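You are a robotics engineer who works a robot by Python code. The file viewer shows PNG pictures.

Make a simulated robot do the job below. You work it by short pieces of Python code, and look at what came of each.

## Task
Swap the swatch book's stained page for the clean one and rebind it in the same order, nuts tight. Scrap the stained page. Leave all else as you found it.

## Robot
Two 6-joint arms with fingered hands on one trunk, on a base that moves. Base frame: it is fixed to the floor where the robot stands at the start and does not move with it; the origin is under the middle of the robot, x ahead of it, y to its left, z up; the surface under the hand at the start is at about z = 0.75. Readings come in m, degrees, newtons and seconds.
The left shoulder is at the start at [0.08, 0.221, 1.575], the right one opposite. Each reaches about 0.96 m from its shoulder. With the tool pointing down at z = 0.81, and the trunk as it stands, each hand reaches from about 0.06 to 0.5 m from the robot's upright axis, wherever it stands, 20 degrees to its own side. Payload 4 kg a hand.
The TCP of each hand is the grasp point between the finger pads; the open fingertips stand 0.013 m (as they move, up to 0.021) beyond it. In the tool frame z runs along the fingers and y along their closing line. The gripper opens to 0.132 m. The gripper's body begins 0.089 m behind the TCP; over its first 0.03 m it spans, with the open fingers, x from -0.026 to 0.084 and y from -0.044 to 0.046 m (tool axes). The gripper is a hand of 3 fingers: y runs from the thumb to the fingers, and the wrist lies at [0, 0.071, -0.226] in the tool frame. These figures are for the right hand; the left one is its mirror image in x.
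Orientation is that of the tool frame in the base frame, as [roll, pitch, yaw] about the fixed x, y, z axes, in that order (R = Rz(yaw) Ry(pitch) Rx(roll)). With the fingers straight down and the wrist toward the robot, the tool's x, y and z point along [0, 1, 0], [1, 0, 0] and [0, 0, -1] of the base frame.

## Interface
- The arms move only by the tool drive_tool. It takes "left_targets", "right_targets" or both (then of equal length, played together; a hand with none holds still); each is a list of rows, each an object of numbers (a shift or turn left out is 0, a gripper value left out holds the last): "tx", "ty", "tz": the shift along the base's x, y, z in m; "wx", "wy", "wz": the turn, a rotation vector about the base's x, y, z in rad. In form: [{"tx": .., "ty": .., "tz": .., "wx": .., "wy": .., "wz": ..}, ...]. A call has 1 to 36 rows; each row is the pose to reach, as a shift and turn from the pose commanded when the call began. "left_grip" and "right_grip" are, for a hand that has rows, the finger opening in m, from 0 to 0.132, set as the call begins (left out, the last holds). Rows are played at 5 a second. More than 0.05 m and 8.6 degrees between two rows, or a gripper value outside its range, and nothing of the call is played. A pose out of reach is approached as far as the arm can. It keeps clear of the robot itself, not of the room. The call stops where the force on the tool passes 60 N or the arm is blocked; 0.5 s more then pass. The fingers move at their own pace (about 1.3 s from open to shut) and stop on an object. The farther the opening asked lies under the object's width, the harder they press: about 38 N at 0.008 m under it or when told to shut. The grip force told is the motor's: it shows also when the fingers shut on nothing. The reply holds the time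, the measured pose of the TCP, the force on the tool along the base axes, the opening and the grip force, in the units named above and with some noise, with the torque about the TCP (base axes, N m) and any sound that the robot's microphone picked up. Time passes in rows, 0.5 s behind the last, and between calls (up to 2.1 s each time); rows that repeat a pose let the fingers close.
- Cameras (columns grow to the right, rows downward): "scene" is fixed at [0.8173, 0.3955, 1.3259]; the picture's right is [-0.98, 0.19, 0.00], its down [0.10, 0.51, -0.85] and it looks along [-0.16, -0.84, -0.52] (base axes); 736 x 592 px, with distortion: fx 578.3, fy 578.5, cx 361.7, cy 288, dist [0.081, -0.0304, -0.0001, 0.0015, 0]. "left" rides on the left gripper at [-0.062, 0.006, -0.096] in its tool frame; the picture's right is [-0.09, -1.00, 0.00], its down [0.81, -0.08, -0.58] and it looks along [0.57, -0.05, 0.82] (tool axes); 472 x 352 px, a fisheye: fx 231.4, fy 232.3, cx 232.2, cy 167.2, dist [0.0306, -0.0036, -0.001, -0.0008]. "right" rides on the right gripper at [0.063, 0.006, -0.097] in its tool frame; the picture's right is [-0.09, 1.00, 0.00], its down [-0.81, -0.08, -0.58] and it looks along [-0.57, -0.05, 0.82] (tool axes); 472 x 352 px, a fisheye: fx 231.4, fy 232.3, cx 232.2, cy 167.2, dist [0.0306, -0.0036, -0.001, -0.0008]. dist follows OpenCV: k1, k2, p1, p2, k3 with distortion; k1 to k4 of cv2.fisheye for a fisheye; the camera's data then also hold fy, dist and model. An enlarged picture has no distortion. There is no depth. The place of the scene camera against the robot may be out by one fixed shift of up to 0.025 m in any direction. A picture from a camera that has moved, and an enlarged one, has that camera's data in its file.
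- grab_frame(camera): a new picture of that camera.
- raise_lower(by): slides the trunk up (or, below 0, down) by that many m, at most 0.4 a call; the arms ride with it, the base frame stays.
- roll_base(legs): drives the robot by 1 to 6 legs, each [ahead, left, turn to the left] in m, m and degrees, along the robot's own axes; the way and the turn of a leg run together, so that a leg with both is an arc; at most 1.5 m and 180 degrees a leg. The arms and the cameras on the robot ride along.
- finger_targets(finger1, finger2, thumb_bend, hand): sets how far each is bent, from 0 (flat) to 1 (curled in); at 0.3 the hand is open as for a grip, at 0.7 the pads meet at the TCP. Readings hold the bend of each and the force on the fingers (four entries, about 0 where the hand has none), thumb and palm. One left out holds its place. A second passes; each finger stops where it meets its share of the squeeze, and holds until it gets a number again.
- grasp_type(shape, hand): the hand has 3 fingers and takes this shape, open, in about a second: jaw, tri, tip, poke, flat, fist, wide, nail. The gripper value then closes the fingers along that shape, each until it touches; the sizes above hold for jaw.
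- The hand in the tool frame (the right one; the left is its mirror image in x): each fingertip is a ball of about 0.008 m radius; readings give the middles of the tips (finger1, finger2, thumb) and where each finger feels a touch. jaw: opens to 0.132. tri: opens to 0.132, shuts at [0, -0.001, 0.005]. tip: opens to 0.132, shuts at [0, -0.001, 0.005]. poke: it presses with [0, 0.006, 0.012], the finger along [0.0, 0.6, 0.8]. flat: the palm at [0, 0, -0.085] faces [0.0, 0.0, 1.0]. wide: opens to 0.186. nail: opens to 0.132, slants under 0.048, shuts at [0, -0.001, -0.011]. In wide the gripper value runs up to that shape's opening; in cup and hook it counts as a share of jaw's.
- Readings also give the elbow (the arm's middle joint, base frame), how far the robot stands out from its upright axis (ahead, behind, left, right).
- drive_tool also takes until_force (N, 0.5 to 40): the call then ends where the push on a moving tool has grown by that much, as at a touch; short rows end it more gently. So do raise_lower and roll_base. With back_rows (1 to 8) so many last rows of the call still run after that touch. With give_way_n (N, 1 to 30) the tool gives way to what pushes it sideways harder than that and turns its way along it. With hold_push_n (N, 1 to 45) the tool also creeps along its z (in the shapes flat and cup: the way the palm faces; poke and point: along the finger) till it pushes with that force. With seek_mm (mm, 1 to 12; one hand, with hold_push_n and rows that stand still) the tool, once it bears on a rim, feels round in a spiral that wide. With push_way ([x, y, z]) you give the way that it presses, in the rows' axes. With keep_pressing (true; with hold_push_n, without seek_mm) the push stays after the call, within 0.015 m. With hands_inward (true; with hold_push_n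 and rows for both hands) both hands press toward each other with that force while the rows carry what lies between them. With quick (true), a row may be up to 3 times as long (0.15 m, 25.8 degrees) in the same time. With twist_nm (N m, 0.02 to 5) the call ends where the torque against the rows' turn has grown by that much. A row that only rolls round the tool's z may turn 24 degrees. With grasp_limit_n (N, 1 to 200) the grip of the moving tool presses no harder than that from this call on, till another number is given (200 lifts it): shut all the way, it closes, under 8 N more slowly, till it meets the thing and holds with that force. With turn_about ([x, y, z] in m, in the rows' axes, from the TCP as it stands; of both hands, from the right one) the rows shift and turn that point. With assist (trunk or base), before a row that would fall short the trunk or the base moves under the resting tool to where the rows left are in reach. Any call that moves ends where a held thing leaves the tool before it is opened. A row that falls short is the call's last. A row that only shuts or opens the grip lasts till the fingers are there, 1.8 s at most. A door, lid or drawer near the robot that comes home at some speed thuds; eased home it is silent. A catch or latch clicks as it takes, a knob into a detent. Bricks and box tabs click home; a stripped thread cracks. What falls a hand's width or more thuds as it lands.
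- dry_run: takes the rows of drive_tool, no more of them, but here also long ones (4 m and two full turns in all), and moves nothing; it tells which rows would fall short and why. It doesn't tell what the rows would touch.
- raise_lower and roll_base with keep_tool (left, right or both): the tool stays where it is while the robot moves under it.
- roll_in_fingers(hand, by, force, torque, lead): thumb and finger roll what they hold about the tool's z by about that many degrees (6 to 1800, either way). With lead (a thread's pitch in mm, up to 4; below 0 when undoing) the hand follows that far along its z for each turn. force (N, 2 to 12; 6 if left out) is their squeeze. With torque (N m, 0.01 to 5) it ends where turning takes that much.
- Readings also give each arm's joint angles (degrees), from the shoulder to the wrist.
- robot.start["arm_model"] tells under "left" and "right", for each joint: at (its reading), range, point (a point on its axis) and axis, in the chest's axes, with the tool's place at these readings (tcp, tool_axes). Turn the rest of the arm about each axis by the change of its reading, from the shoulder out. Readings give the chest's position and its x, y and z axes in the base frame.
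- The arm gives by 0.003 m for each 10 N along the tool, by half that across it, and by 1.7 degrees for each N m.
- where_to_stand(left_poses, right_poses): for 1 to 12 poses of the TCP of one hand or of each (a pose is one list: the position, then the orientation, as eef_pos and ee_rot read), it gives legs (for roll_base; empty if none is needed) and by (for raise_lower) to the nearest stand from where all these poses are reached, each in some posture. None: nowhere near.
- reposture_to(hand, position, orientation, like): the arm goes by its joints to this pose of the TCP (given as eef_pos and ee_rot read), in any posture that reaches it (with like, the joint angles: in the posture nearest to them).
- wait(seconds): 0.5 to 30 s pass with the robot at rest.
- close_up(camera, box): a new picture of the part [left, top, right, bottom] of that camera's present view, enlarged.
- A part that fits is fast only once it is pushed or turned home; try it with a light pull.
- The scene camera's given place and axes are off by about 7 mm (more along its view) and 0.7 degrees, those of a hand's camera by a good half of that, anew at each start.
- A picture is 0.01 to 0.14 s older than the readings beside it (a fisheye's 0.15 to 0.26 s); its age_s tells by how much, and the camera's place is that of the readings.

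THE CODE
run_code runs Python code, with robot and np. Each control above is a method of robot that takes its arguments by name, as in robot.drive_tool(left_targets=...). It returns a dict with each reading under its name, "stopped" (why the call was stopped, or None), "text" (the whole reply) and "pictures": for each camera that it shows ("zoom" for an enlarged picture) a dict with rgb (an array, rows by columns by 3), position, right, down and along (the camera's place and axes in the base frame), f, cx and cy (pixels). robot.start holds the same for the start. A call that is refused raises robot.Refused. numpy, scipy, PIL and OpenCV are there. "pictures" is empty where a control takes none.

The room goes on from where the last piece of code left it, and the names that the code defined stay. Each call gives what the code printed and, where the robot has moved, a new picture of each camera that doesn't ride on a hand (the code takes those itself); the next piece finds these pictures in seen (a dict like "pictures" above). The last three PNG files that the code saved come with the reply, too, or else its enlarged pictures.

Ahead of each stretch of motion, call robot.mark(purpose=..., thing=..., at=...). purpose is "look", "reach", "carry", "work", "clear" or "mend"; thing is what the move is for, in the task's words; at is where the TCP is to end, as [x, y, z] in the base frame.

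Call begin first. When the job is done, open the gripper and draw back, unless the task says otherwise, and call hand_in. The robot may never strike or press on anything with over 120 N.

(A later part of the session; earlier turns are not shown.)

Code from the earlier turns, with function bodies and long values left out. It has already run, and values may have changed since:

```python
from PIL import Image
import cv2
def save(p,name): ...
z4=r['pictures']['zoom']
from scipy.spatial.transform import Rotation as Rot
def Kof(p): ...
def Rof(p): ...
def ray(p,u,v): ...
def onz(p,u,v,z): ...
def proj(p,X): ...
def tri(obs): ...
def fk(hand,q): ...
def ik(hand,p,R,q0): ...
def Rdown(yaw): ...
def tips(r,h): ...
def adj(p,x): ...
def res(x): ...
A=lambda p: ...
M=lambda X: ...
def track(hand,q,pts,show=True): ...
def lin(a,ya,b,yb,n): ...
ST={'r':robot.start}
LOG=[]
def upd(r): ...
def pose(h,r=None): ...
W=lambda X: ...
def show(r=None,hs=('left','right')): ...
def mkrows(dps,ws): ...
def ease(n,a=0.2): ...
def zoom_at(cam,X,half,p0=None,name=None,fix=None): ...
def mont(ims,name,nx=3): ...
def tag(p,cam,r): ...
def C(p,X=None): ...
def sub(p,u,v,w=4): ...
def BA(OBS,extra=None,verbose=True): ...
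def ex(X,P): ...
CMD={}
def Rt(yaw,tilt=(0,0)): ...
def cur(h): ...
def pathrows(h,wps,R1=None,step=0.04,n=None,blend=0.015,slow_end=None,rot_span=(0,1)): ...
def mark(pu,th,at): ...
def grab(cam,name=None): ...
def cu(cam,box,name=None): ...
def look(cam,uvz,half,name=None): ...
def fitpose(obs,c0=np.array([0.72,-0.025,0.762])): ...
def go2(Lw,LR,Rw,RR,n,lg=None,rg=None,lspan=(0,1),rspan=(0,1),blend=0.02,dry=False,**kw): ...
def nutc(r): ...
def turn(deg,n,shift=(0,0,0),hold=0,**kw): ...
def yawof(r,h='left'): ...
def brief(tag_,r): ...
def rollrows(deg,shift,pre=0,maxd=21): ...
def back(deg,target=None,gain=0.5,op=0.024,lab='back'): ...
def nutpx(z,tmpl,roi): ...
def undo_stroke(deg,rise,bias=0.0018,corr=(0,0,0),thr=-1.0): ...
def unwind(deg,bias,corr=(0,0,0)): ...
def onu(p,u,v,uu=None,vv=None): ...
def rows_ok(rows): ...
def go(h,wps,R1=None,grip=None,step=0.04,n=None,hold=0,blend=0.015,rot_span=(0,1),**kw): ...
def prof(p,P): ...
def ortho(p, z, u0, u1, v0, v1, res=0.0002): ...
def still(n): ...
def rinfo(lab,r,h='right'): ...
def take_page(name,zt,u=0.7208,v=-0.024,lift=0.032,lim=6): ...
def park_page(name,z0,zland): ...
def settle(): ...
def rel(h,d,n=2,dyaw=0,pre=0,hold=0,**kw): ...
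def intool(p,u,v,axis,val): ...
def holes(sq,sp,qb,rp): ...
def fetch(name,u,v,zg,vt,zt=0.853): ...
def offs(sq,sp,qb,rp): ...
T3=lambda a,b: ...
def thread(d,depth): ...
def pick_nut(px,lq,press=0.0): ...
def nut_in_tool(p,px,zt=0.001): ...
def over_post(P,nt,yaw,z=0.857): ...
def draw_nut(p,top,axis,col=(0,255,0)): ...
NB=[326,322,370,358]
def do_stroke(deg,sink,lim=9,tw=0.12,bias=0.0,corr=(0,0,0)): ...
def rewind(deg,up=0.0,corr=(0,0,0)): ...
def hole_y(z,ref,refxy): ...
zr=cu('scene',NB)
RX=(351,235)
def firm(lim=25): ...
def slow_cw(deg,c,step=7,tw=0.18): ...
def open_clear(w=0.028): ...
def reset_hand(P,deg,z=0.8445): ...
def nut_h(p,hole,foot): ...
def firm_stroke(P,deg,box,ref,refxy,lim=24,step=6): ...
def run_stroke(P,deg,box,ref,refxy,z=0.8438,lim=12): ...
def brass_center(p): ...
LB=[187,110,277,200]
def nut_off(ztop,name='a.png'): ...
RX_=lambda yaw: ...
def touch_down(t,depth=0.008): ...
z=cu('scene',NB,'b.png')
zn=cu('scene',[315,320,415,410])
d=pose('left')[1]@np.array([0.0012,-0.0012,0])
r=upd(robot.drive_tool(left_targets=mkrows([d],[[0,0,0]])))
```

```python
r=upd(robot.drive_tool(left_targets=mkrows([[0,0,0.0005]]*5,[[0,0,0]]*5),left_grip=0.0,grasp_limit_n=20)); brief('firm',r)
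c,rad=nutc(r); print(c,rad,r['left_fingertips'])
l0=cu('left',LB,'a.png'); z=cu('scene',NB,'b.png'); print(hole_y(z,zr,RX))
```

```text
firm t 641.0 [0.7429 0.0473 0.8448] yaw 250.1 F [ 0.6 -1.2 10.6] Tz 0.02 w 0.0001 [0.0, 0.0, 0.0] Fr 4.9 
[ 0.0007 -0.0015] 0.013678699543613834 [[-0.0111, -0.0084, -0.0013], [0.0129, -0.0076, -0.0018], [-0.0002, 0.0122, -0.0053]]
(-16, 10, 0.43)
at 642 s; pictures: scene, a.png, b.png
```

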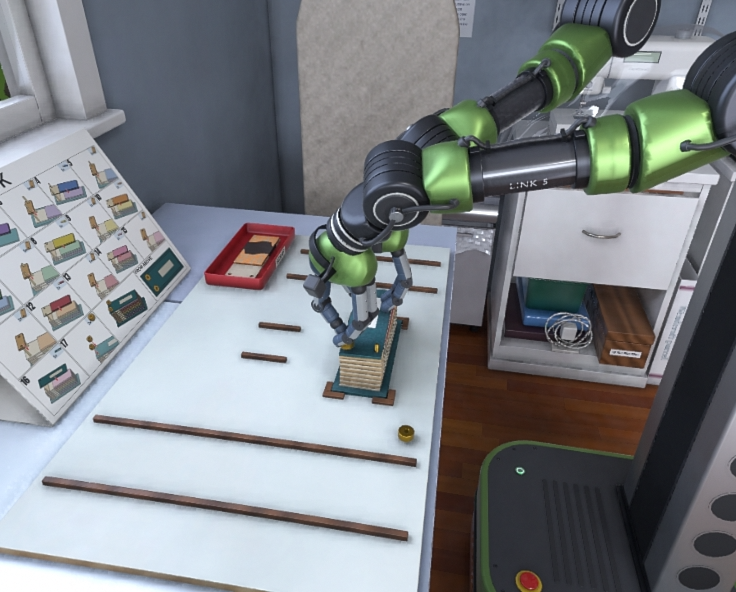

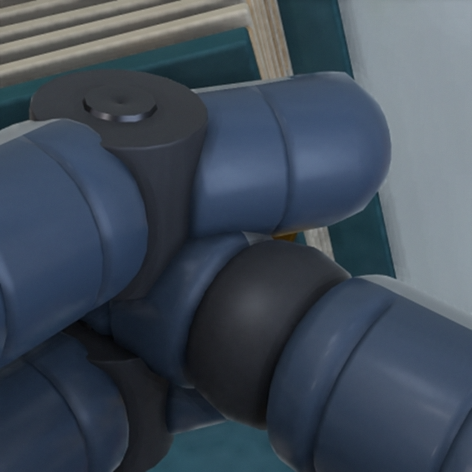

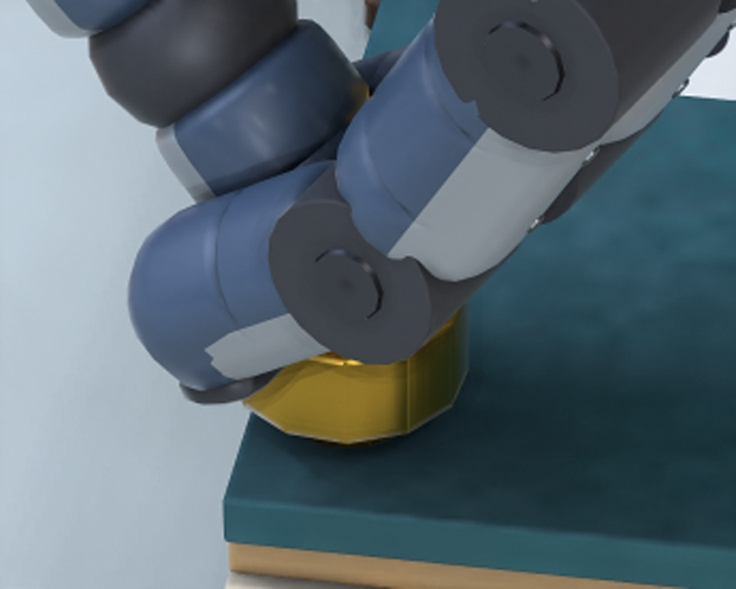

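```python
for L in LOG:
    if 'left_fingertips' not in L: continue
    p=M(np.array(L['left_eef_pos']))
    if abs(p[1]-0.047)<0.01 and p[2]<0.853 and (abs(p[0]-0.7413)<0.008 or abs(p[0]-0.6993)<0.008) and (L['t']<260 or L['t']>500):
        ff=[L['left_finger forces'][i] for i in (0,1,4)]
        if max(ff)>0.5 or L['left_grip_width']<0.008:
            T=np.array(L['left_fingertips'])*1000
            print('%.0f'%L['t'],(p*1000).round(1),'yaw %.0f'%yawof(L),'w %.1f'%(L['left_grip_width']*1000),ff,'Fz %.1f'%L['left_wrist_force'][2],'Tz',L['left_ft_torque'][2],'y',T[:,1].round(1),'z',T[:,2].round(1))
```

```text
16 [699.8  45.6 842.9] yaw 180 w 25.0 [0.0, 0.0, 1.0] Fz 0.4 Tz -0.03 y [ 20.7  21.5 -21.9] z [4.6 4.4 2.6]
122 [700.2  47.4 840.9] yaw 145 w 23.7 [1.9, 0.0, 0.0] Fz 1.9 Tz 0.03 y [ 20.   21.4 -21.4] z [5.2 6.4 3.5]
123 [701.1  46.1 843.2] yaw 145 w 14.1 [4.7, 0.7, 0.5] Fz 3.7 Tz 0.04 y [ 10.3  11.8 -19.8] z [5.4 5.5 3.5]
124 [699.9  47.7 843.9] yaw 145 w 13.2 [7.4, 9.1, 10.8] Fz -3.0 Tz -0.06 y [  8.3  10.1 -16.2] z [5.2 5.4 3.9]
126 [698.8  47.1 842.4] yaw 190 w 12.3 [7.4, 8.6, 10.8] Fz -0.6 Tz 0.0 y [  8.3  10.1 -16.2] z [5.3 5.4 3.9]
127 [697.5  47.  843.4] yaw 245 w 12.0 [8.6, 8.2, 10.4] Fz -2.3 Tz -0.04 y [  8.3   9.6 -16.2] z [5.3 5.4 3.9]
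133 [699.2  46.  844.3] yaw 245 w 10.7 [5.5, 3.3, 7.2] Fz 0.6 Tz 0.0 y [ 10.9   8.6 -15.2] z [4.6 5.4 3.2]
138 [699.4  45.6 845. ] yaw 245 w 10.0 [3.1, 3.2, 6.7] Fz -1.6 Tz -0.04 y [  9.1   9.7 -13.6] z [3.4 4.3 3.6]
143 [700.1  45.8 845.1] yaw 245 w 8.1 [1.9, 2.3, 5.2] Fz 0.5 Tz 0.0 y [ 10.1  10.1 -14.1] z [5.2 5.4 3.9]
148 [700.1  45.9 845.3] yaw 245 w 11.7 [4.7, 3.6, 6.5] Fz 0.3 Tz -0.04 y [ 11.5  12.3 -16. ] z [5.2 5.2 4.3]
153 [700.1  45.6 844.3] yaw 245 w 12.7 [5.5, 3.7, 6.4] Fz -2.2 Tz -0.03 y [ 11.5  12.1 -15.2] z [5.1 5.2 4. ]
158 [698.7  45.6 846.4] yaw 245 w 12.0 [5.1, 3.8, 6.1] Fz -3.1 Tz -0.01 y [  9.8  12.2 -15.7] z [5.1 4.7 4.2]
162 [699.9  46.2 845.3] yaw 245 w 13.9 [4.7, 3.1, 6.3] Fz -4.1 Tz -0.01 y [ 10.5  11.8 -16.1] z [5.2 4.5 3.4]
166 [698.8  46.4 846.3] yaw 245 w 11.3 [3.7, 3.7, 4.6] Fz -3.3 Tz -0.05 y [  6.8   8.3 -14.8] z [4.3 4.9 2.8]
171 [699.4  46.3 846.6] yaw 245 w 13.5 [4.3, 3.7, 6.2] Fz -4.8 Tz -0.02 y [ 11.3  10.6 -16.1] z [5.2 4.8 2.5]
176 [700.2  46.6 846.4] yaw 245 w 11.4 [4.7, 3.0, 8.1] Fz -3.2 Tz 0.0 y [ 12.   13.1 -15.2] z [5.5 3.3 4. ]
181 [699.8  46.2 848.3] yaw 245 w 14.0 [3.8, 2.8, 5.3] Fz -0.3 Tz 0.02 y [ 10.8  13.4 -16.2] z [4.9 3.9 2.5]
194 [740.6  46.8 844.1] yaw 140 w 10.4 [4.8, 3.0, 7.1] Fz 0.4 Tz 0.01 y [ 10.8   8.6 -17.1] z [6.3 4.9 3.8]
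195 [741.   46.5 844.2] yaw 155 w 10.2 [6.2, 4.3, 7.4] Fz -0.1 Tz -0.07 y [  9.2   9.5 -17.1] z [4.6 4.8 2.9]
196 [741.   46.5 843.9] yaw 155 w 10.1 [11.4, 8.8, 17.0] Fz -0.3 Tz -0.03 y [  9.2   7.8 -16.3] z [4.6 4.4 2.4]
198 [741.1  46.4 843.9] yaw 169 w 10.0 [17.7, 12.5, 25.2] Fz 0.6 Tz -0.23 y [  7.3   8.9 -16.3] z [4.4 5.2 2.4]
199 [740.2  46.3 843. ] yaw 190 w 10.5 [14.3, 13.2, 22.9] Fz 0.6 Tz -0.03 y [  8.2   8.5 -16.3] z [5.4 5.5 2.4]
200 [739.9  46.4 843.3] yaw 210 w 10.0 [12.9, 13.5, 22.2] Fz 0.6 Tz 0.01 y [  8.2   8.5 -16.3] z [5.4 5.5 2.4]
200 [740.2  46.  844.2] yaw 252 w 10.4 [5.6, 7.3, 8.0] Fz 0.3 Tz 0.01 y [  9.8   9.2 -16.3] z [4.9 5.2 2.4]
206 [741.1  47.  845.1] yaw 252 w 13.0 [3.8, 5.2, 6.4] Fz -0.4 Tz 0.0 y [  9.8  11.  -17. ] z [4.8 5.5 3.1]
211 [740.7  47.4 845.6] yaw 252 w 12.0 [3.7, 5.2, 7.1] Fz 0.4 Tz -0.01 y [ 10.9  10.1 -16.1] z [4.7 5.7 4.3]
217 [740.8  46.1 845.8] yaw 252 w 12.9 [2.7, 4.9, 8.7] Fz 0.5 Tz -0.02 y [ 10.9   9.9 -16.9] z [3.3 4.8 4. ]
223 [740.9  45.6 845.2] yaw 252 w 13.8 [4.1, 5.1, 6.0] Fz -0.4 Tz -0.01 y [ 10.6   8.7 -17.7] z [4.1 5.4 3. ]
228 [740.3  45.1 846.7] yaw 252 w 11.6 [4.0, 4.8, 8.4] Fz 0.3 Tz -0.03 y [ 11.5  10.7 -16.5] z [5.1 5.5 3.8]
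234 [740.8  45.4 846.2] yaw 252 w 10.9 [4.6, 5.6, 7.2] Fz -0.5 Tz 0.0 y [ 10.4   9.8 -16.8] z [6.4 5.2 3.1]
240 [741.4  46.4 847.8] yaw 252 w 11.2 [4.3, 5.4, 8.2] Fz 0.0 Tz 0.01 y [  9.9   9.5 -16.7] z [5.8 4.9 3.6]
246 [741.7  46.4 848.2] yaw 252 w 12.1 [3.7, 3.5, 7.8] Fz -3.8 Tz -0.03 y [ 10.    9.8 -16.8] z [5.4 5.  4. ]
251 [741.2  44.4 848.9] yaw 252 w 13.0 [3.4, 4.1, 8.6] Fz -3.8 Tz -0.08 y [ 11.7   7.9 -18.3] z [4.8 4.7 4.3]
256 [740.9  46.5 850. ] yaw 252 w 12.0 [1.6, 3.1, 5.4] Fz -0.5 Tz -0.02 y [ 11.7   8.5 -15.4] z [3.9 4.3 3.9]
502 [741.8  46.1 844.5] yaw 140 w 13.4 [3.0, 2.8, 6.1] Fz -0.4 Tz 0.04 y [ 10.2  10.4 -16.9] z [4.8 4.8 3.6]
507 [742.4  49.3 844.1] yaw 252 w 13.9 [8.4, 14.0, 20.1] Fz -0.2 Tz -0.03 y [  4.9  13.2 -15. ] z [3.4 5.4 2.9]
510 [741.2  44.5 844.5] yaw 140 w 13.8 [9.3, 15.1, 23.4] Fz -0.1 Tz 0.05 y [  4.9  13.2 -15. ] z [3.4 5.4 2.9]
514 [741.7  48.4 845.3] yaw 252 w 20.5 [1.5, 0.0, 3.2] Fz -0.6 Tz -0.03 y [ 11.4  17.5 -16.3] z [3.7 4.3 1.3]
516 [741.1  48.9 844.4] yaw 252 w 11.9 [11.6, 14.5, 21.2] Fz -0.5 Tz 0.01 y [  5.6  10.4 -16.7] z [3.9 5.2 3.1]
520 [743.7  44.2 844.4] yaw 140 w 11.0 [8.8, 16.5, 20.5] Fz 0.2 Tz 0.02 y [  2.5  11.6 -16.3] z [3.9 5.1 3.1]
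525 [740.7  47.4 844.9] yaw 240 w 12.8 [7.1, 6.8, 12.5] Fz -1.2 Tz 0.01 y [ 11.1  11.5 -15.5] z [4.3 4.4 2.6]
528 [739.4  46.4 843.9] yaw 140 w 13.5 [12.0, 10.7, 19.4] Fz -0.6 Tz 0.05 y [ 10.7  10.1 -14.5] z [3.7 3.6 2.8]
533 [742.1  47.4 843.7] yaw 240 w 11.5 [7.4, 7.7, 15.8] Fz 0.9 Tz 0.03 y [  9.8  12.1 -15. ] z [4.5 4.7 3. ]
538 [739.2  45.8 843.3] yaw 140 w 11.1 [11.7, 11.0, 19.7] Fz 0.2 Tz 0.03 y [  9.2  11.1 -15. ] z [4.6 4.9 3. ]
543 [741.1  45.7 843.3] yaw 240 w 12.6 [7.9, 7.6, 14.5] Fz -0.2 Tz -0.03 y [ 10.1  11.3 -15.8] z [4.7 4.3 3.4]
547 [741.8  44.7 843.2] yaw 140 w 12.6 [10.2, 11.4, 15.4] Fz -0.3 Tz -0.02 y [  8.9  11.3 -15.6] z [4.8 4.3 2.6]
552 [740.5  46.3 844.5] yaw 240 w 13.0 [6.8, 8.9, 14.7] Fz 1.1 Tz -0.02 y [  9.9   9.9 -16.1] z [4.2 5.4 2.9]
556 [740.6  46.7 844.2] yaw 140 w 12.9 [12.2, 13.0, 20.5] Fz 0.1 Tz 0.03 y [  9.9   9.1 -16.1] z [4.2 3.2 2.9]
562 [741.2  46.1 843.8] yaw 140 w 13.4 [6.5, 5.8, 8.9] Fz 0.5 Tz -0.02 y [ 11.1   9.9 -17.7] z [5.1 5.1 2.8]
569 [739.6  46.8 845. ] yaw 140 w 11.7 [7.2, 7.0, 9.6] Fz 1.2 Tz 0.03 y [ 10.1  10.1 -15.8] z [4.9 5.4 2.8]
576 [740.7  47.7 842.7] yaw 140 w 12.7 [5.0, 3.5, 6.2] Fz -0.2 Tz 0.04 y [  9.7  10.1 -17.2] z [4.8 5.5 2.8]
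582 [741.5  46.7 845. ] yaw 140 w 12.5 [7.2, 4.9, 10.3] Fz -0.5 Tz 0.04 y [ 10.1  10.6 -17. ] z [4.9 3.7 3.2]
588 [740.6  46.3 843.6] yaw 140 w 12.9 [6.7, 5.2, 7.2] Fz -0.4 Tz 0.03 y [ 10.2   8.7 -16.9] z [5.2 4.9 3.8]
595 [739.3  47.5 842.9] yaw 140 w 8.8 [6.4, 4.3, 9.9] Fz 0.2 Tz 0.05 y [  6.8   4.  -13.1] z [4.1 3.9 2.3]
602 [740.5  45.4 846.6] yaw 140 w 7.5 [3.0, 5.8, 13.2] Fz 10.0 Tz 0.03 y [ 0.4  6.1 -8.8] z [1.8 3.4 0.3]
610 [742.8  49.1 850.3] yaw 140 w 0.0 [0.0, 0.0, 0.0] Fz 15.3 Tz -0.01 y [-2.4 -2.   3.9] z [2.5 1.7 0.8]
616 [745.6  39.7 846.4] yaw 213 w 0.1 [0.1, 0.0, 6.0] Fz 5.8 Tz 0.0 y [-6.2 -5.3  0.3] z [-0.1  0.5 -1.1]
641 [742.9  47.3 844.8] yaw 250 w 0.1 [0.0, 0.0, 0.0] Fz 10.6 Tz 0.02 y [-8.4 -7.6 12.2] z [-1.3 -1.8 -5.3]
at 642 s; pictures: none, as the robot has not moved
```

```python
look('scene',[0.7205,-0.058,0.85],50,'a.png')
p=grab('right'); save(p,'b.png')
print(ST['r']['left_joints'] if 'left_joints' in ST['r'] else [k for k in ST['r'].keys()])
print(robot.start['arm_model']['left'])
```

```text
['stopped', 'text', 't', 'left_eef_pos', 'left_ee_rot', 'left_wrist_force', 'left_mean force', 'left_ft_torque', 'left_grip_width', 'left_finger_force', 'left_shape', 'left_bend', 'left_finger forces', 'left_fingertips', 'left_joint angles', 'left_elbow', 'right_eef_pos', 'right_ee_rot', 'right_wrist_force', 'right_mean force', 'right_ft_torque', 'right_grip_width', 'right_finger_force', 'right_shape', 'right_bend', 'right_finger forces', 'right_fingertips', 'right_joint angles', 'right_elbow', "left joints allow a turn about the tool's z of", 'trunk travel left (down, up)', 'robot x, y, heading', 'stands out', 'chest position', 'chest axes', 'pictures']
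{'at': [-28.41, 14.05, 0.0, 66.38, 19.78, -115.29, 31.31], 'range': [[-107.0, 107.0], [-66.0, 124.0], [0.0, 0.0], [2.0, 147.0], [-164.0, 164.0], [-115.0, 115.0], [-172.0, 172.0]], 'point': [[0.0757, 0.2229, 0.1037], [0.076, 0.2227, 0.0001], [0.1003, 0.2096, -0.109], [0.1893, 0.1615, -0.3541], [0.2789, 0.1131, -0.4095], [0.4807, 0.0039, -0.4475], [0.436, 0.0037, -0.5013]], 'axis': [[-0.0025, 0.0012, 1.0], [-0.4758, -0.8795, -0.0001], [0.0, 0.0, 0.0], [-0.4758, -0.8795, -0.0001], [-0.8677, 0.4694, 0.1634], [-0.3992, -0.854, 0.3337], [0.6385, 0.0023, 0.7696]], 'slides': [False, False, False, False, False, False, False], 'tcp': [0.4112, 0.0033, -0.6735], 'tool_axes': [[-0.0009, 1.0, -0.0022], [1.0, 0.0009, 0.0056], [0.0056, -0.0022, -1.0]]}
at 644 s; pictures: a.png, b.png
```

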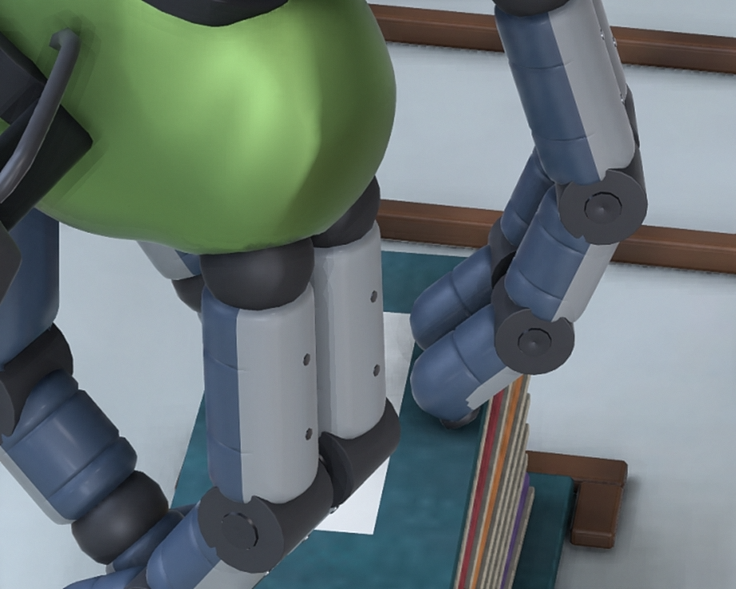

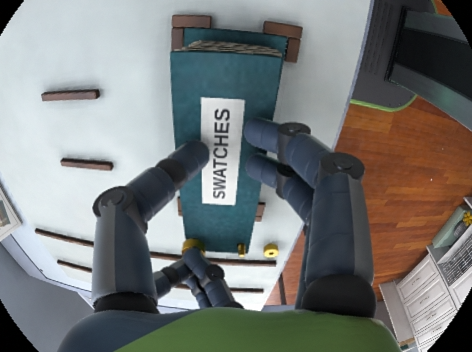

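```python
RT_=lambda yaw,a=-5.0: Rt(yaw)@Rot.from_euler('x',a,degrees=True).as_matrix()
mark('mend','far nut (fresh grip)',[0.742,0.0475,0.846])
Rn=RX_(250); w=Rot.from_matrix(RT_(250)@Rn.T).as_rotvec()
d=W([-0.0006,0,0.0052])
rows=mkrows([d*0.7,d,d,d],[w*0.1,w*0.5,w,w])
print(robot.dry_run(left_targets=mkrows([d],[w])+mkrows([d]*5,[(Rot.from_rotvec([0,0,-np.radians(22*k)])*Rot.from_rotvec(w)).as_rotvec() for k in range(1,6)]))['text'][:600])
r=upd(robot.drive_tool(left_targets=rows,left_grip=0.028,grasp_limit_n=200)); CMD.clear(); rinfo('open',r,'left'); print(r['right_wrist_force'], r["left joints allow a turn about the tool's z of"])
t=nut_off(0.842,'a.png')
z=cu('scene',NB,'b.png'); print(hole_y(z,zr,RX))
lr=look('right',[0.7413,0.0473,0.838],26,'c.png')
```

```text
every row is in reach
left fingertips at the last pose, as now bent (base frame): [[0.708, -0.238, 0.846], [0.697, -0.217, 0.846], [0.717, -0.219, 0.85]]
open t 645.9 [0.742  0.0468 0.8456] yaw 250.0 F [-0.6 -0.3  0.7] w 0.0281 [0.0, 0.0, 0.0] [[-0.0122, 0.0222, 0.0044], [0.0118, 0.022, 0.0052], [0.0014, -0.0231, 0.0035]] None 
[0.2, 0.5, 5.1] [220.0, -10.0]
nut px 233 217 w 180 tool mm [ 0.5 -0.8  3.6]
(-11, 51, 0.6)
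at 647 s; pictures: scene, a.png, b.png, c.png
```

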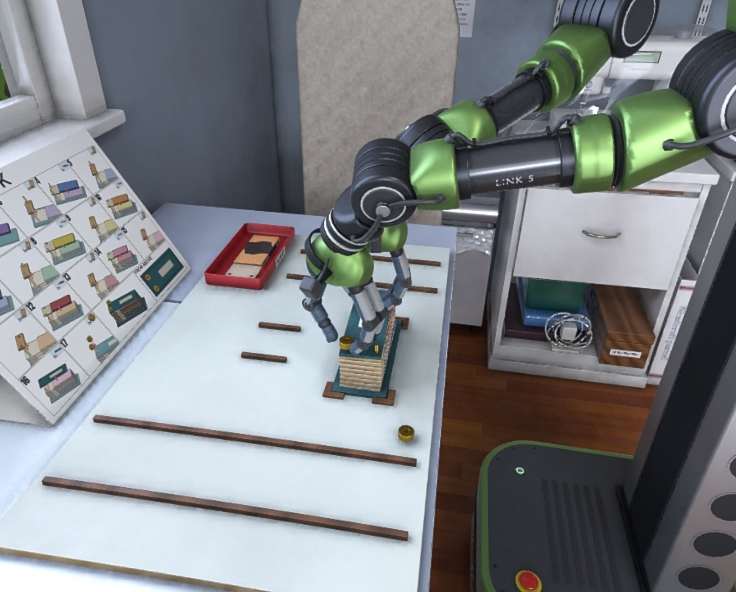

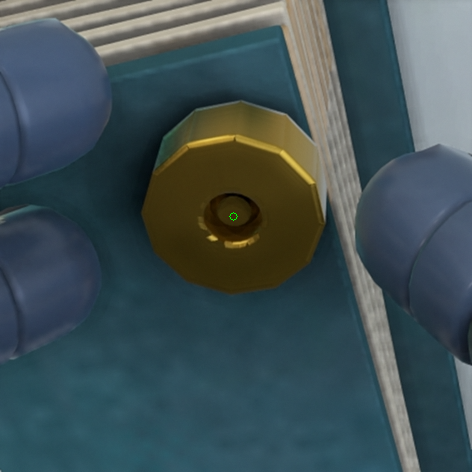

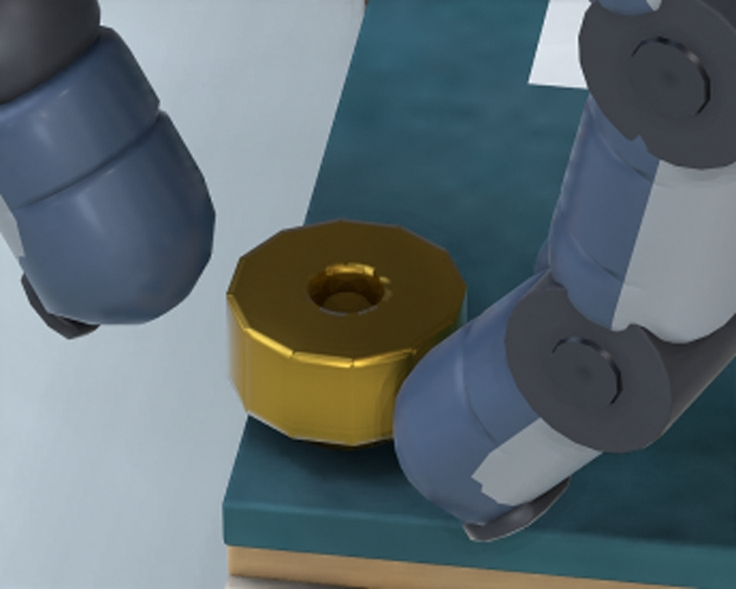

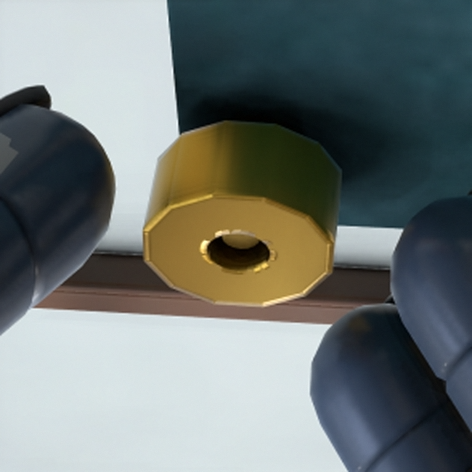

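```python
Xn=M(onz(C(z),347,289,0.842)); print(Xn)
Rl=pose('left')[1]
for nm,tp,px in (('thumb',[0-0.0005,-0.0231+0.0008],(133,243)),('finger',[-0.0122-0.0005,0.0222+0.0008],(478,442)),('finger',[0.0122-0.0005,0.0222+0.0008],(478,442))):
    o=M(Rl@np.array([*tp,0])); 
    for zz in (0.836,0.840,0.844):
        print(nm,zz,(Xn+o)[:2].round(4),proj(C(z),W([Xn[0]+o[0],Xn[1]+o[1],zz]))[0].round(0),px)
# nut model overlay
im=z['rgb'].copy()
for rr,zz,col in ((0.0103,0.842,(255,0,0)),(0.0103,0.8325,(0,255,0)),(0.006,0.8295,(0,255,255)),(0.006,0.829,(255,255,255))):
    a=np.linspace(0,2*np.pi,40); pts=np.array([proj(C(z),W([Xn[0]+rr*np.cos(k),Xn[1]+rr*np.sin(k),zz]))[0] for k in a]); cv2.polylines(im,[pts.astype(np.int32)],True,col,1)
Image.fromarray(im).save('a.png')
print(M(onz(C(z),223,501,0.829)), M(onz(C(lr),167,0,0.829)))
look('scene',[0.647,0.135,0.77],16,'b.png');
```

```text
[0.7413 0.0487 0.842 ]
thumb 0.836 [0.7623 0.0416] [129. 269.] (133, 243)
thumb 0.84 [0.7623 0.0416] [129. 232.] (133, 243)
thumb 0.844 [0.7623 0.0416] [128. 196.] (133, 243)
finger 0.836 [0.7241 0.0685] [500. 505.] (478, 442)
finger 0.84 [0.7241 0.0685] [500. 468.] (478, 442)
finger 0.844 [0.7241 0.0685] [500. 430.] (478, 442)
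finger 0.836 [0.7157 0.0456] [641. 356.] (478, 442)
finger 0.84 [0.7157 0.0456] [641. 320.] (478, 442)
finger 0.844 [0.7157 0.0456] [642. 283.] (478, 442)
[0.7493 0.0637 0.829 ] [0.7503 0.0221 0.829 ]
at 649 s; pictures: a.png, b.png
```

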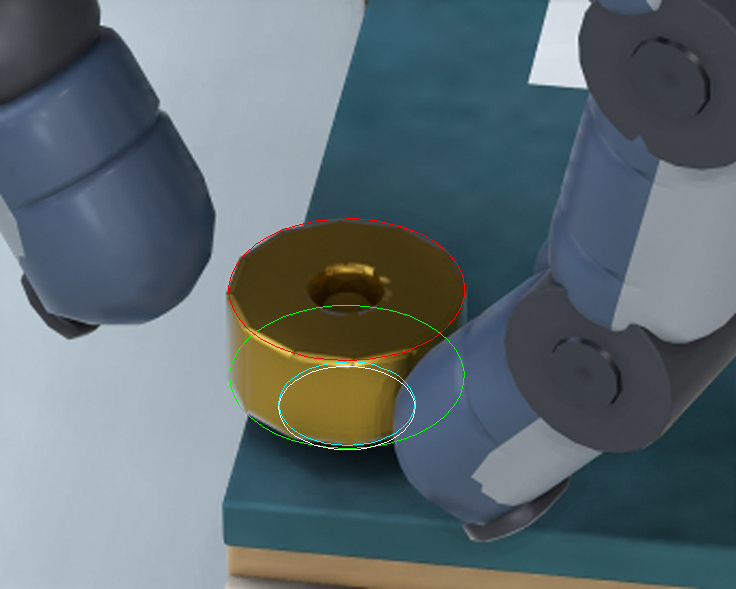

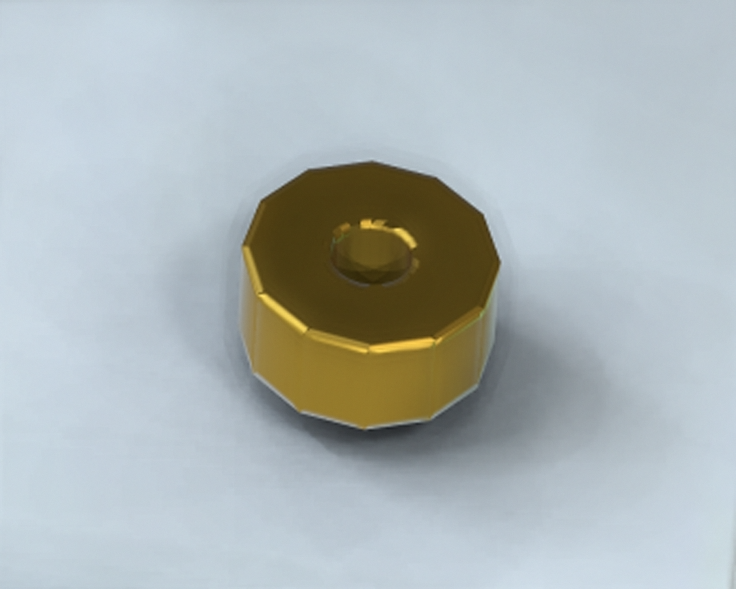

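```python
for L in LOG:
    if 'left_fingertips' not in L or L['t']<553: continue
    p=M(np.array(L['left_eef_pos'])); ff=[L['left_finger forces'][i] for i in (0,1,4)]
    T=np.array(L['left_fingertips'])*1000
    print('%.1f'%L['t'],(p*1000).round(1),'yaw %.0f'%yawof(L),'w %.1f'%(L['left_grip_width']*1000),ff,'F',M(L['left_wrist_force']).round(1),'Tz',L['left_ft_torque'][2],'x',T[:,0].round(0),'y',T[:,1].round(1),'z',T[:,2].round(1),L.get('left_touch'),L['left_finger_force'],L['left_bend'],L['stopped'] or '')
```

```text
555.7 [740.6  46.7 844.2] yaw 140 w 12.9 [12.2, 13.0, 20.5] F [ 1.8 -2.6  0.1] Tz 0.03 x [-12.  12.  -1.] y [  9.9   9.1 -16.1] z [4.2 3.2 2.9] [[-0.0086, 0.0059, 0.004], [0.0082, 0.0046, 0.0039], [-0.0008, -0.0105, 0.0037]] 23.9 [0.69, 0.7, 0.65] 
557.2 [741.2  46.7 845.4] yaw 140 w 27.2 [0.0, 0.1, 0.0] F [0.6 0.4 0.5] Tz 0.0 x [-12.  12.   0.] y [ 21.7  21.  -22.7] z [5.2 5.3 4.2] None 0.1 [0.62, 0.62, 0.62] 
559.0 [741.6  46.7 845. ] yaw 252 w 27.3 [0.0, 0.0, 0.0] F [ 0.3 -0.5 -0.7] Tz 0.0 x [-12.  12.   1.] y [ 21.7  21.  -21.4] z [5.2 5.3 4.3] None 0.1 [0.62, 0.62, 0.62] 
562.2 [741.2  46.1 843.8] yaw 140 w 13.4 [6.5, 5.8, 8.9] F [0.6 1.4 0.5] Tz -0.02 x [-12.  12.   0.] y [ 11.1   9.9 -17.7] z [5.1 5.1 2.8] [[-0.0091, 0.0058, 0.0042], [0.0076, 0.0071, 0.0049], [0.0018, -0.0095, 0.003]] 12.2 [0.69, 0.69, 0.65] 
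563.4 [739.7  45.8 845.9] yaw 140 w 28.5 [0.0, 0.0, 0.1] F [ 0.2 -0.   0.2] Tz 0.04 x [-12.  13.  -0.] y [ 21.7  21.9 -21.6] z [5.2 5.4 3.5] None 0.0 [0.62, 0.62, 0.61] 
565.2 [740.5  47.8 844. ] yaw 252 w 26.6 [0.0, 0.0, 0.1] F [-0.2  0.6 -1. ] Tz 0.03 x [-12.  13.  -0.] y [ 21.7  21.9 -22.2] z [5.2 5.4 4.7] None 0.2 [0.62, 0.62, 0.63] 
568.9 [739.6  46.8 845. ] yaw 140 w 11.7 [7.2, 7.0, 9.6] F [ 3.3 -1.8  1.2] Tz 0.03 x [-12.  12.   1.] y [ 10.1  10.1 -15.8] z [4.9 5.4 2.8] [[-0.0068, 0.0059, 0.0056], [0.0084, 0.0061, 0.005], [-0.0005, -0.0097, 0.0034]] 11.7 [0.69, 0.69, 0.65] 
570.9 [739.3  47.3 845.2] yaw 139 w 28.5 [0.1, 0.0, 0.1] F [ 0.3 -0.4  0.1] Tz 0.05 x [-12.  12.  -0.] y [ 21.8  20.6 -23.1] z [5.2 4.7 3.6] None 0.1 [0.62, 0.62, 0.61] 
572.6 [741.3  47.5 843.2] yaw 252 w 28.6 [0.1, 0.0, 0.0] F [0.3 0.4 1.7] Tz 0.0 x [-12.  12.  -0.] y [ 20.8  22.  -23.1] z [4.8 4.5 3.6] None 0.0 [0.62, 0.62, 0.61] 
575.9 [740.7  47.7 842.7] yaw 140 w 12.7 [5.0, 3.5, 6.2] F [ 2.3 -2.  -0.2] Tz 0.04 x [-12.  11.  -0.] y [  9.7  10.1 -17.2] z [4.8 5.5 2.8] [[-0.0072, 0.0061, 0.0043], [0.0086, 0.0055, 0.0053], [-0.0009, -0.0107, 0.003]] 9.6 [0.69, 0.69, 0.64] 
577.2 [740.1  47.7 843. ] yaw 140 w 27.2 [0.0, 0.0, 0.1] F [-0.1 -0.4 -0.1] Tz 0.01 x [-12.  12.  -0.] y [ 20.9  20.7 -23.1] z [4.3 4.3 4.1] None 0.1 [0.62, 0.62, 0.62] 
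579.0 [741.2  46.9 845.5] yaw 252 w 27.3 [0.1, 0.0, 0.0] F [0.4 0.6 1.1] Tz -0.01 x [-12.  12.  -0.] y [ 20.9  20.7 -23.1] z [4.3 4.3 4.1] None 0.1 [0.62, 0.62, 0.62] 
582.1 [741.5  46.7 845. ] yaw 140 w 12.5 [7.2, 4.9, 10.3] F [ 1.6 -3.  -0.5] Tz 0.04 x [-12.  12.  -0.] y [ 10.1  10.6 -17. ] z [4.9 3.7 3.2] [[-0.0084, 0.0048, 0.0054], [0.0072, 0.0064, 0.0041], [0.0008, -0.0114, 0.0029]] 11.8 [0.69, 0.69, 0.64] 
583.3 [740.8  46.9 845.2] yaw 140 w 27.9 [0.0, 0.1, 0.1] F [-0.7  0.8 -0.2] Tz -0.01 x [-12.  13.  -0.] y [ 22.2  20.9 -22.9] z [5.7 4.9 4. ] None 0.1 [0.62, 0.62, 0.61] 
585.1 [740.7  47.3 845.4] yaw 252 w 27.6 [0.0, 0.0, 0.0] F [-0.2 -0.4 -0.1] Tz -0.02 x [-12.  13.  -0.] y [ 22.2  20.9 -22.9] z [5.7 4.9 4. ] None 0.1 [0.61, 0.62, 0.61] 
588.3 [740.6  46.3 843.6] yaw 140 w 12.9 [6.7, 5.2, 7.2] F [ 4.4 -0.3 -0.4] Tz 0.03 x [-12.  12.  -1.] y [ 10.2   8.7 -16.9] z [5.2 4.9 3.8] [[-0.0082, 0.0061, 0.0051], [0.0074, 0.0045, 0.0057], [0.0004, -0.0107, 0.0033]] 11.9 [0.69, 0.7, 0.64] 
590.0 [739.4  47.6 842.5] yaw 140 w 27.4 [0.0, 0.0, 0.1] F [0.1 0.4 0.3] Tz 0.04 x [-12.  11.  -1.] y [ 21.2  20.6 -21.8] z [4.9 5.3 4.1] None 0.1 [0.62, 0.62, 0.62] 
591.9 [739.2  47.  842.2] yaw 252 w 27.4 [0.0, 0.1, 0.0] F [-0.9  0.8  0.8] Tz 0.02 x [-12.  12.  -0.] y [ 21.2  21.2 -22.3] z [4.9 5.2 3.2] None 0.1 [0.62, 0.62, 0.62] 
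595.2 [739.3  47.5 842.9] yaw 140 w 8.8 [6.4, 4.3, 9.9] F [ 0.4 -1.8  0.2] Tz 0.05 x [-12.  12.   1.] y [  6.8   4.  -13.1] z [4.1 3.9 2.3] [[-0.0099, 0.0056, 0.0043], [0.008, 0.0052, 0.0073], [-0.0006, -0.0102, 0.0019]] 14.4 [0.71, 0.72, 0.66] 
596.5 [740.5  47.3 843.7] yaw 140 w 27.3 [0.0, 0.0, 0.0] F [-0.9 -0.1  0.2] Tz 0.03 x [-12.  12.  -0.] y [ 20.6  20.8 -22.4] z [4.2 4.5 3.8] None 0.1 [0.62, 0.62, 0.62] 
598.3 [740.6  46.8 844. ] yaw 252 w 27.3 [0.0, 0.0, 0.0] F [ 0.8 -0.1 -1.2] Tz 0.05 x [-12.  12.   0.] y [ 20.6  20.8 -21.8] z [4.2 4.5 4.4] None 0.1 [0.62, 0.62, 0.62] 
601.5 [740.5  45.4 846.6] yaw 140 w 7.5 [3.0, 5.8, 13.2] F [-1.3 -2.5 10. ] Tz 0.03 x [-12.  12.   1.] y [ 0.4  6.1 -8.8] z [1.8 3.4 0.3] [[-0.008, 0.0, 0.0105], [0.0092, 0.0051, 0.0086], [0.002, -0.0093, 0.011]] 14.0 [0.74, 0.71, 0.67] 
603.7 [740.5  45.4 846.9] yaw 140 w 26.9 [0.1, 0.0, 0.1] F [ 0.  -0.9  0. ] Tz 0.02 x [-12.  12.   0.] y [ 22.1  22.5 -21.8] z [4.6 4.8 3.9] None 0.0 [0.61, 0.62, 0.62] 
605.6 [741.9  47.8 843. ] yaw 252 w 26.9 [0.0, 0.1, 0.0] F [ 0.   0.  -0.4] Tz -0.01 x [-12.  12.   0.] y [ 22.1  22.5 -21.8] z [4.6 4.8 3.9] None 0.0 [0.61, 0.62, 0.62] 
609.6 [742.8  49.1 850.3] yaw 140 w 0.0 [0.0, 0.0, 0.0] F [-0.6  1.  15.3] Tz -0.01 x [-12.  12.  -1.] y [-2.4 -2.   3.9] z [2.5 1.7 0.8] None 13.6 [0.74, 0.74, 0.72] 
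611.2 [743.7  49.1 851.4] yaw 140 w 28.1 [0.0, 0.1, 0.0] F [-0.5  0.9 -0.8] Tz 0.03 x [-12.  12.  -0.] y [ 22.2  20.8 -23. ] z [5.5 4.7 4.5] None 0.0 [0.62, 0.62, 0.61] 
613.1 [738.   46.5 840.6] yaw 252 w 28.4 [0.0, 0.1, 0.0] F [-0.8  2.3  6.7] Tz -0.03 x [-12.  12.  -0.] y [ 22.2  20.8 -23. ] z [5.5 4.7 4.5] None 0.1 [0.62, 0.62, 0.61] 
616.2 [745.6  39.7 846.4] yaw 213 w 0.1 [0.1, 0.0, 6.0] F [10.2 -9.4  5.8] Tz 0.0 x [-11.  11.  -0.] y [-6.2 -5.3  0.3] z [-0.1  0.5 -1.1] [None, None, [0.0016, 0.0003, 0.005]] 13.8 [0.77, 0.76, 0.77] stopped in row 8 (left hand): the torque grew by the amount asked; the commanded pose is now the measured one
618.5 [742.5  44.  854.1] yaw 213 w 0.1 [0.0, 0.1, 2.0] F [ 0.  -0.6  7.3] Tz -0.03 x [-12.  12.   0.] y [ 1.8  1.4 -3.4] z [5.1 5.1 3.1] [None, None, [0.0001, -0.0017, 0.0098]] 13.9 [0.72, 0.72, 0.7] 
620.6 [742.9  42.3 850.4] yaw 213 w 27.4 [0.0, 0.0, 0.0] F [0.7 0.1 0.2] Tz -0.01 x [-13.  12.  -0.] y [ 22.2  22.2 -23.1] z [4.7 4.4 4. ] None 0.2 [0.61, 0.61, 0.62] 
621.2 [742.6  42.1 850.4] yaw 213 w 27.4 [0.1, 0.1, 0.1] F [ 0.7 -0.2  0. ] Tz 0.0 x [-13.  12.  -0.] y [ 22.2  22.2 -23.1] z [4.7 4.4 4. ] None 0.0 [0.61, 0.61, 0.62] 
626.9 [741.7  45.5 845.8] yaw 250 w 27.4 [0.0, 0.0, 0.1] F [-0.2  0.3  0.5] Tz -0.01 x [-13.  12.  -0.] y [ 22.2  22.2 -23.1] z [4.7 4.4 4. ] None 0.0 [0.61, 0.61, 0.62] 
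627.5 [741.9  45.6 845.8] yaw 250 w 27.4 [0.0, 0.1, 0.1] F [ 0.7 -0.2 -0.1] Tz 0.04 x [-13.  12.  -0.] y [ 22.2  22.2 -23.1] z [4.7 4.4 4. ] None 0.0 [0.61, 0.61, 0.62] 
629.1 [741.4  49.5 841.1] yaw 250 w 27.7 [0.0, 0.0, 0.0] F [-0.1  0.4  4. ] Tz -0.01 x [-13.  12.  -0.] y [ 22.2  22.2 -23.1] z [4.7 4.4 4. ] None 0.2 [0.61, 0.61, 0.62] 
636.2 [743.3  48.3 840.5] yaw 250 w 27.4 [0.0, 0.0, 0.0] F [-0.3  0.7  1.9] Tz 0.0 x [-13.  12.  -0.] y [ 22.2  22.2 -23.1] z [4.7 4.4 4. ] None 0.0 [0.61, 0.61, 0.62] 
641.0 [742.9  47.3 844.8] yaw 250 w 0.1 [0.0, 0.0, 0.0] F [ 0.6 -1.2 10.6] Tz 0.02 x [-11.  13.  -0.] y [-8.4 -7.6 12.2] z [-1.3 -1.8 -5.3] None 20.4 [0.77, 0.78, 0.77] 
645.9 [742.   46.8 845.6] yaw 250 w 28.1 [0.0, 0.0, 0.0] F [-0.6 -0.3  0.7] Tz 0.01 x [-12.  12.   1.] y [ 22.2  22.  -23.1] z [4.4 5.2 3.5] None 0.1 [0.62, 0.62, 0.61]
at 649 s; pictures: none, as the robot has not moved
```

```python
mark('work','far nut (tighten)',[0.7415,0.0475,0.8425])
r=rel('left',[0.0002,0.0003,-0.003],n=1); rinfo('down',r,'left')
z=cu('scene',NB,'b.png')
if r['left_wrist_force'][2]<1.5:
    r=upd(robot.drive_tool(left_targets=still(4),left_grip=0.0,grasp_limit_n=7.5)); rinfo('grip',r,'left'); print(nutc(r))
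    l0=cu('left',LB,'a.png'); z2=cu('scene',NB,'c.png')
```

```text
down t 650.2 [0.7418 0.0473 0.8427] yaw 250.1 F [-0.6  0.2  0.1] w 0.0281 [0.1, 0.1, 0.0] [[-0.0122, 0.0222, 0.0044], [0.0118, 0.022, 0.0052], [0.0014, -0.0231, 0.0035]] None 
grip t 653.0 [0.7451 0.0456 0.8486] yaw 250.9 F [-0.6 -2.3 18. ] w 0.0001 [0.0, 6.2, 3.6] [[-0.0119, 0.0008, 0.0025], [0.0127, 0.0081, 0.0069], [-0.0004, -0.0052, 0.0019]] [None, [0.0101, 0.0067, 0.0104], [0.0005, -0.0059, 0.0117]] 
(array([-0.0007,  0.0082]), np.float64(0.013417312892727722))
at 654 s; pictures: scene, b.png, a.png, c.png
```

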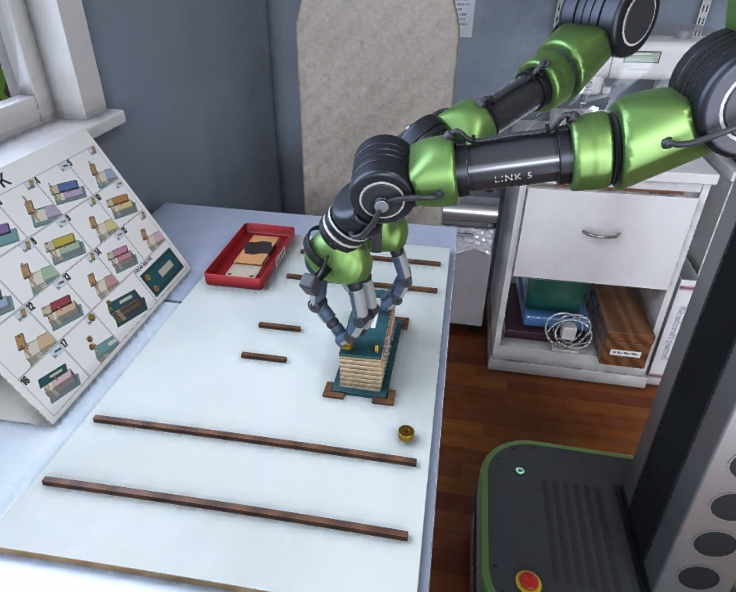

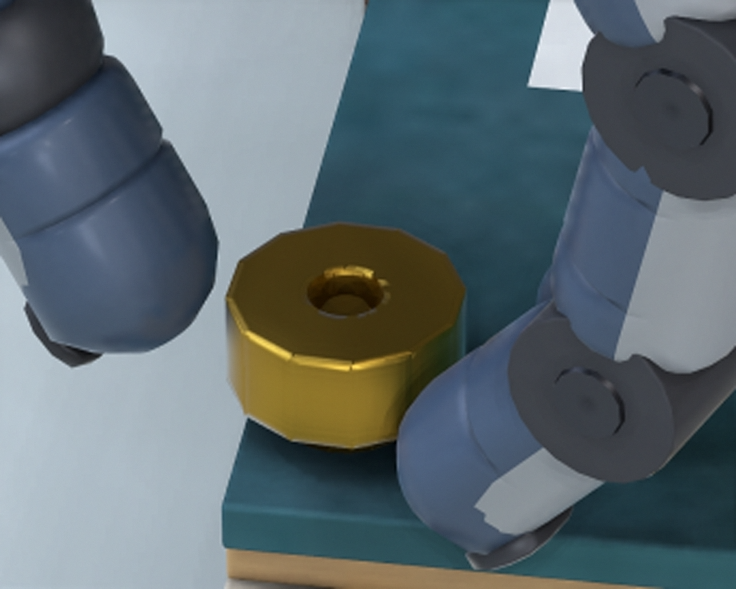

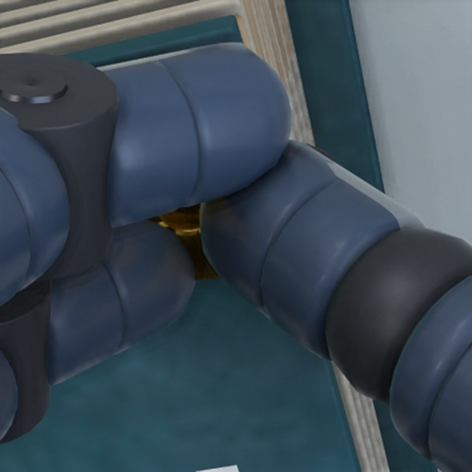

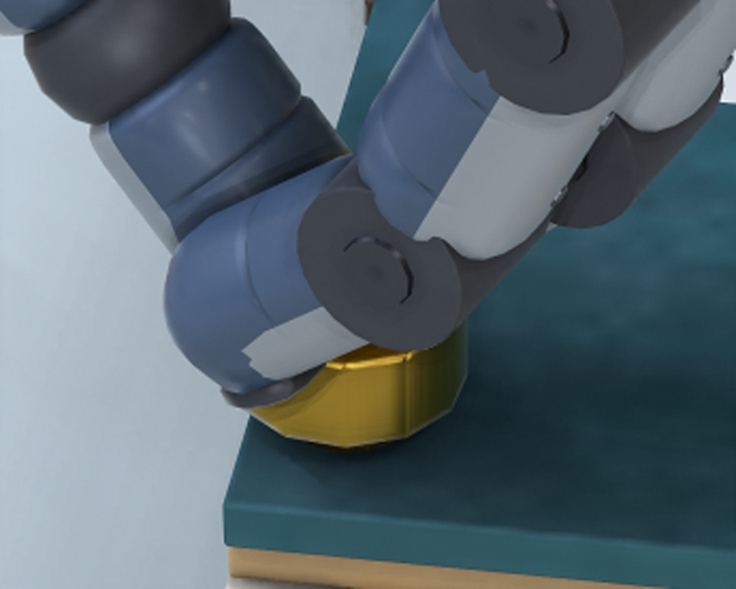

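```python
lr2=look('right',[0.7413,0.0473,0.842],26,'c.png')
r=ST['r']; p,R=pose('left')
for nm,pic,fn in (('right',lr2,'a.png'),('scene',z2,'b.png')):
    im=pic['rgb'].copy(); c=C(pic)
    for T in r['left_fingertips']:
        X=p+R@np.array(T); q=proj(c,X)[0]; rad=np.linalg.norm(proj(c,X+0.008*np.array(pic['right']))[0]-q); cv2.circle(im,(int(q[0]),int(q[1])),int(rad),(0,255,0),1); print(nm,M(X))
    for T in r['left_touch']:
        if T: X=p+R@np.array(T); q=proj(c,X)[0]; cv2.circle(im,(int(q[0]),int(q[1])),4,(255,0,0),-1); print('touch',M(X))
    Image.fromarray(im).save(fn)
print(r['text'])
```

```text
right [0.7481 0.0572 0.8461]
right [0.7329 0.0364 0.8423]
right [0.75   0.0444 0.8463]
touch [0.7348 0.0385 0.8387]
touch [0.7497 0.0435 0.8365]
scene [0.7481 0.0572 0.8461]
scene [0.7329 0.0364 0.8423]
scene [0.75   0.0444 0.8463]
touch [0.7348 0.0385 0.8387]
touch [0.7497 0.0435 0.8365]
t: 653.0
left_eef_pos: [0.7112, -0.2269, 0.8486]
left_ee_rot: [175.8, -0.1, -130.3]
left_wrist_force: [-1.4, -1.9, 18.0]
left_mean force: [1.1, -3.09, 3.53]
left_ft_torque: [-0.32, -0.18, 0.83]
left_grip_width: 0.0001
left_finger_force: 7.4
left_shape: tip
left_bend: [0.73, 0.7, 0.73]
left_finger forces: [0.0, 6.2, 0.0, 0.0, 3.6, 0.1]
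left_fingertips: [[-0.0119, 0.0008, 0.0025], [0.0127, 0.0081, 0.0069], [-0.0004, -0.0052, 0.0019]]
left_touch: [-, [0.0101, 0.0067, 0.0104], [0.0005, -0.0059, 0.0117]]
left_joint angles: [2.8, -2.0, 0.0, 81.0, 17.3, -46.5, 150.2]
left_elbow: [0.3565, -0.0842, 1.1828]
right_eef_pos: [0.6509, -0.3141, 0.8423]
right_ee_rot: [-180.0, 0.1, -101.3]
right_wrist_force: [-1.1, -0.8, 6.3]
right_mean force: [-0.73, 0.26, 5.75]
right_ft_torque: [-0.02, 0.09, -0.05]
right_grip_width: 0.0201
right_finger_force: 0.0
right_shape: jaw
right_bend: [0.64, 0.65, 0.64]
right_finger forces: [1.3, 0.7, 0.1, 0.0, 0.8, 0.0]
right_fingertips: [[0.0122, 0.0187, 0.0051], [-0.0117, 0.0171, 0.0048], [-0.0003, -0.0192, 0.0042]]
right_touch: [[0.0119, 0.0168, 0.0139], [-0.0102, 0.0162, 0.0144], [-0.0001, -0.0209, 0.0147]]
right_joint angles: [-46.3, 14.9, 0.0, 58.0, -33.4, -43.6, -125.5]
right_elbow: [0.2955, -0.4333, 1.2045]
left joints allow a turn about the tool's z of: [220.0, -10.0]
trunk travel left (down, up): [-0.81, 0.03]
robot x, y, heading: [0.1825, -0.2535, -21.4]
stands out: [0.543, 0.29, 0.308, 0.322]
chest position: [0.1796, -0.2531, 1.5581]
chest axes: [[0.93, -0.3676, -0.0007], [0.3676, 0.93, 0.0002], [0.0006, -0.0004, 1.0]]
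at 656 s; pictures: c.png, a.png, b.png
```

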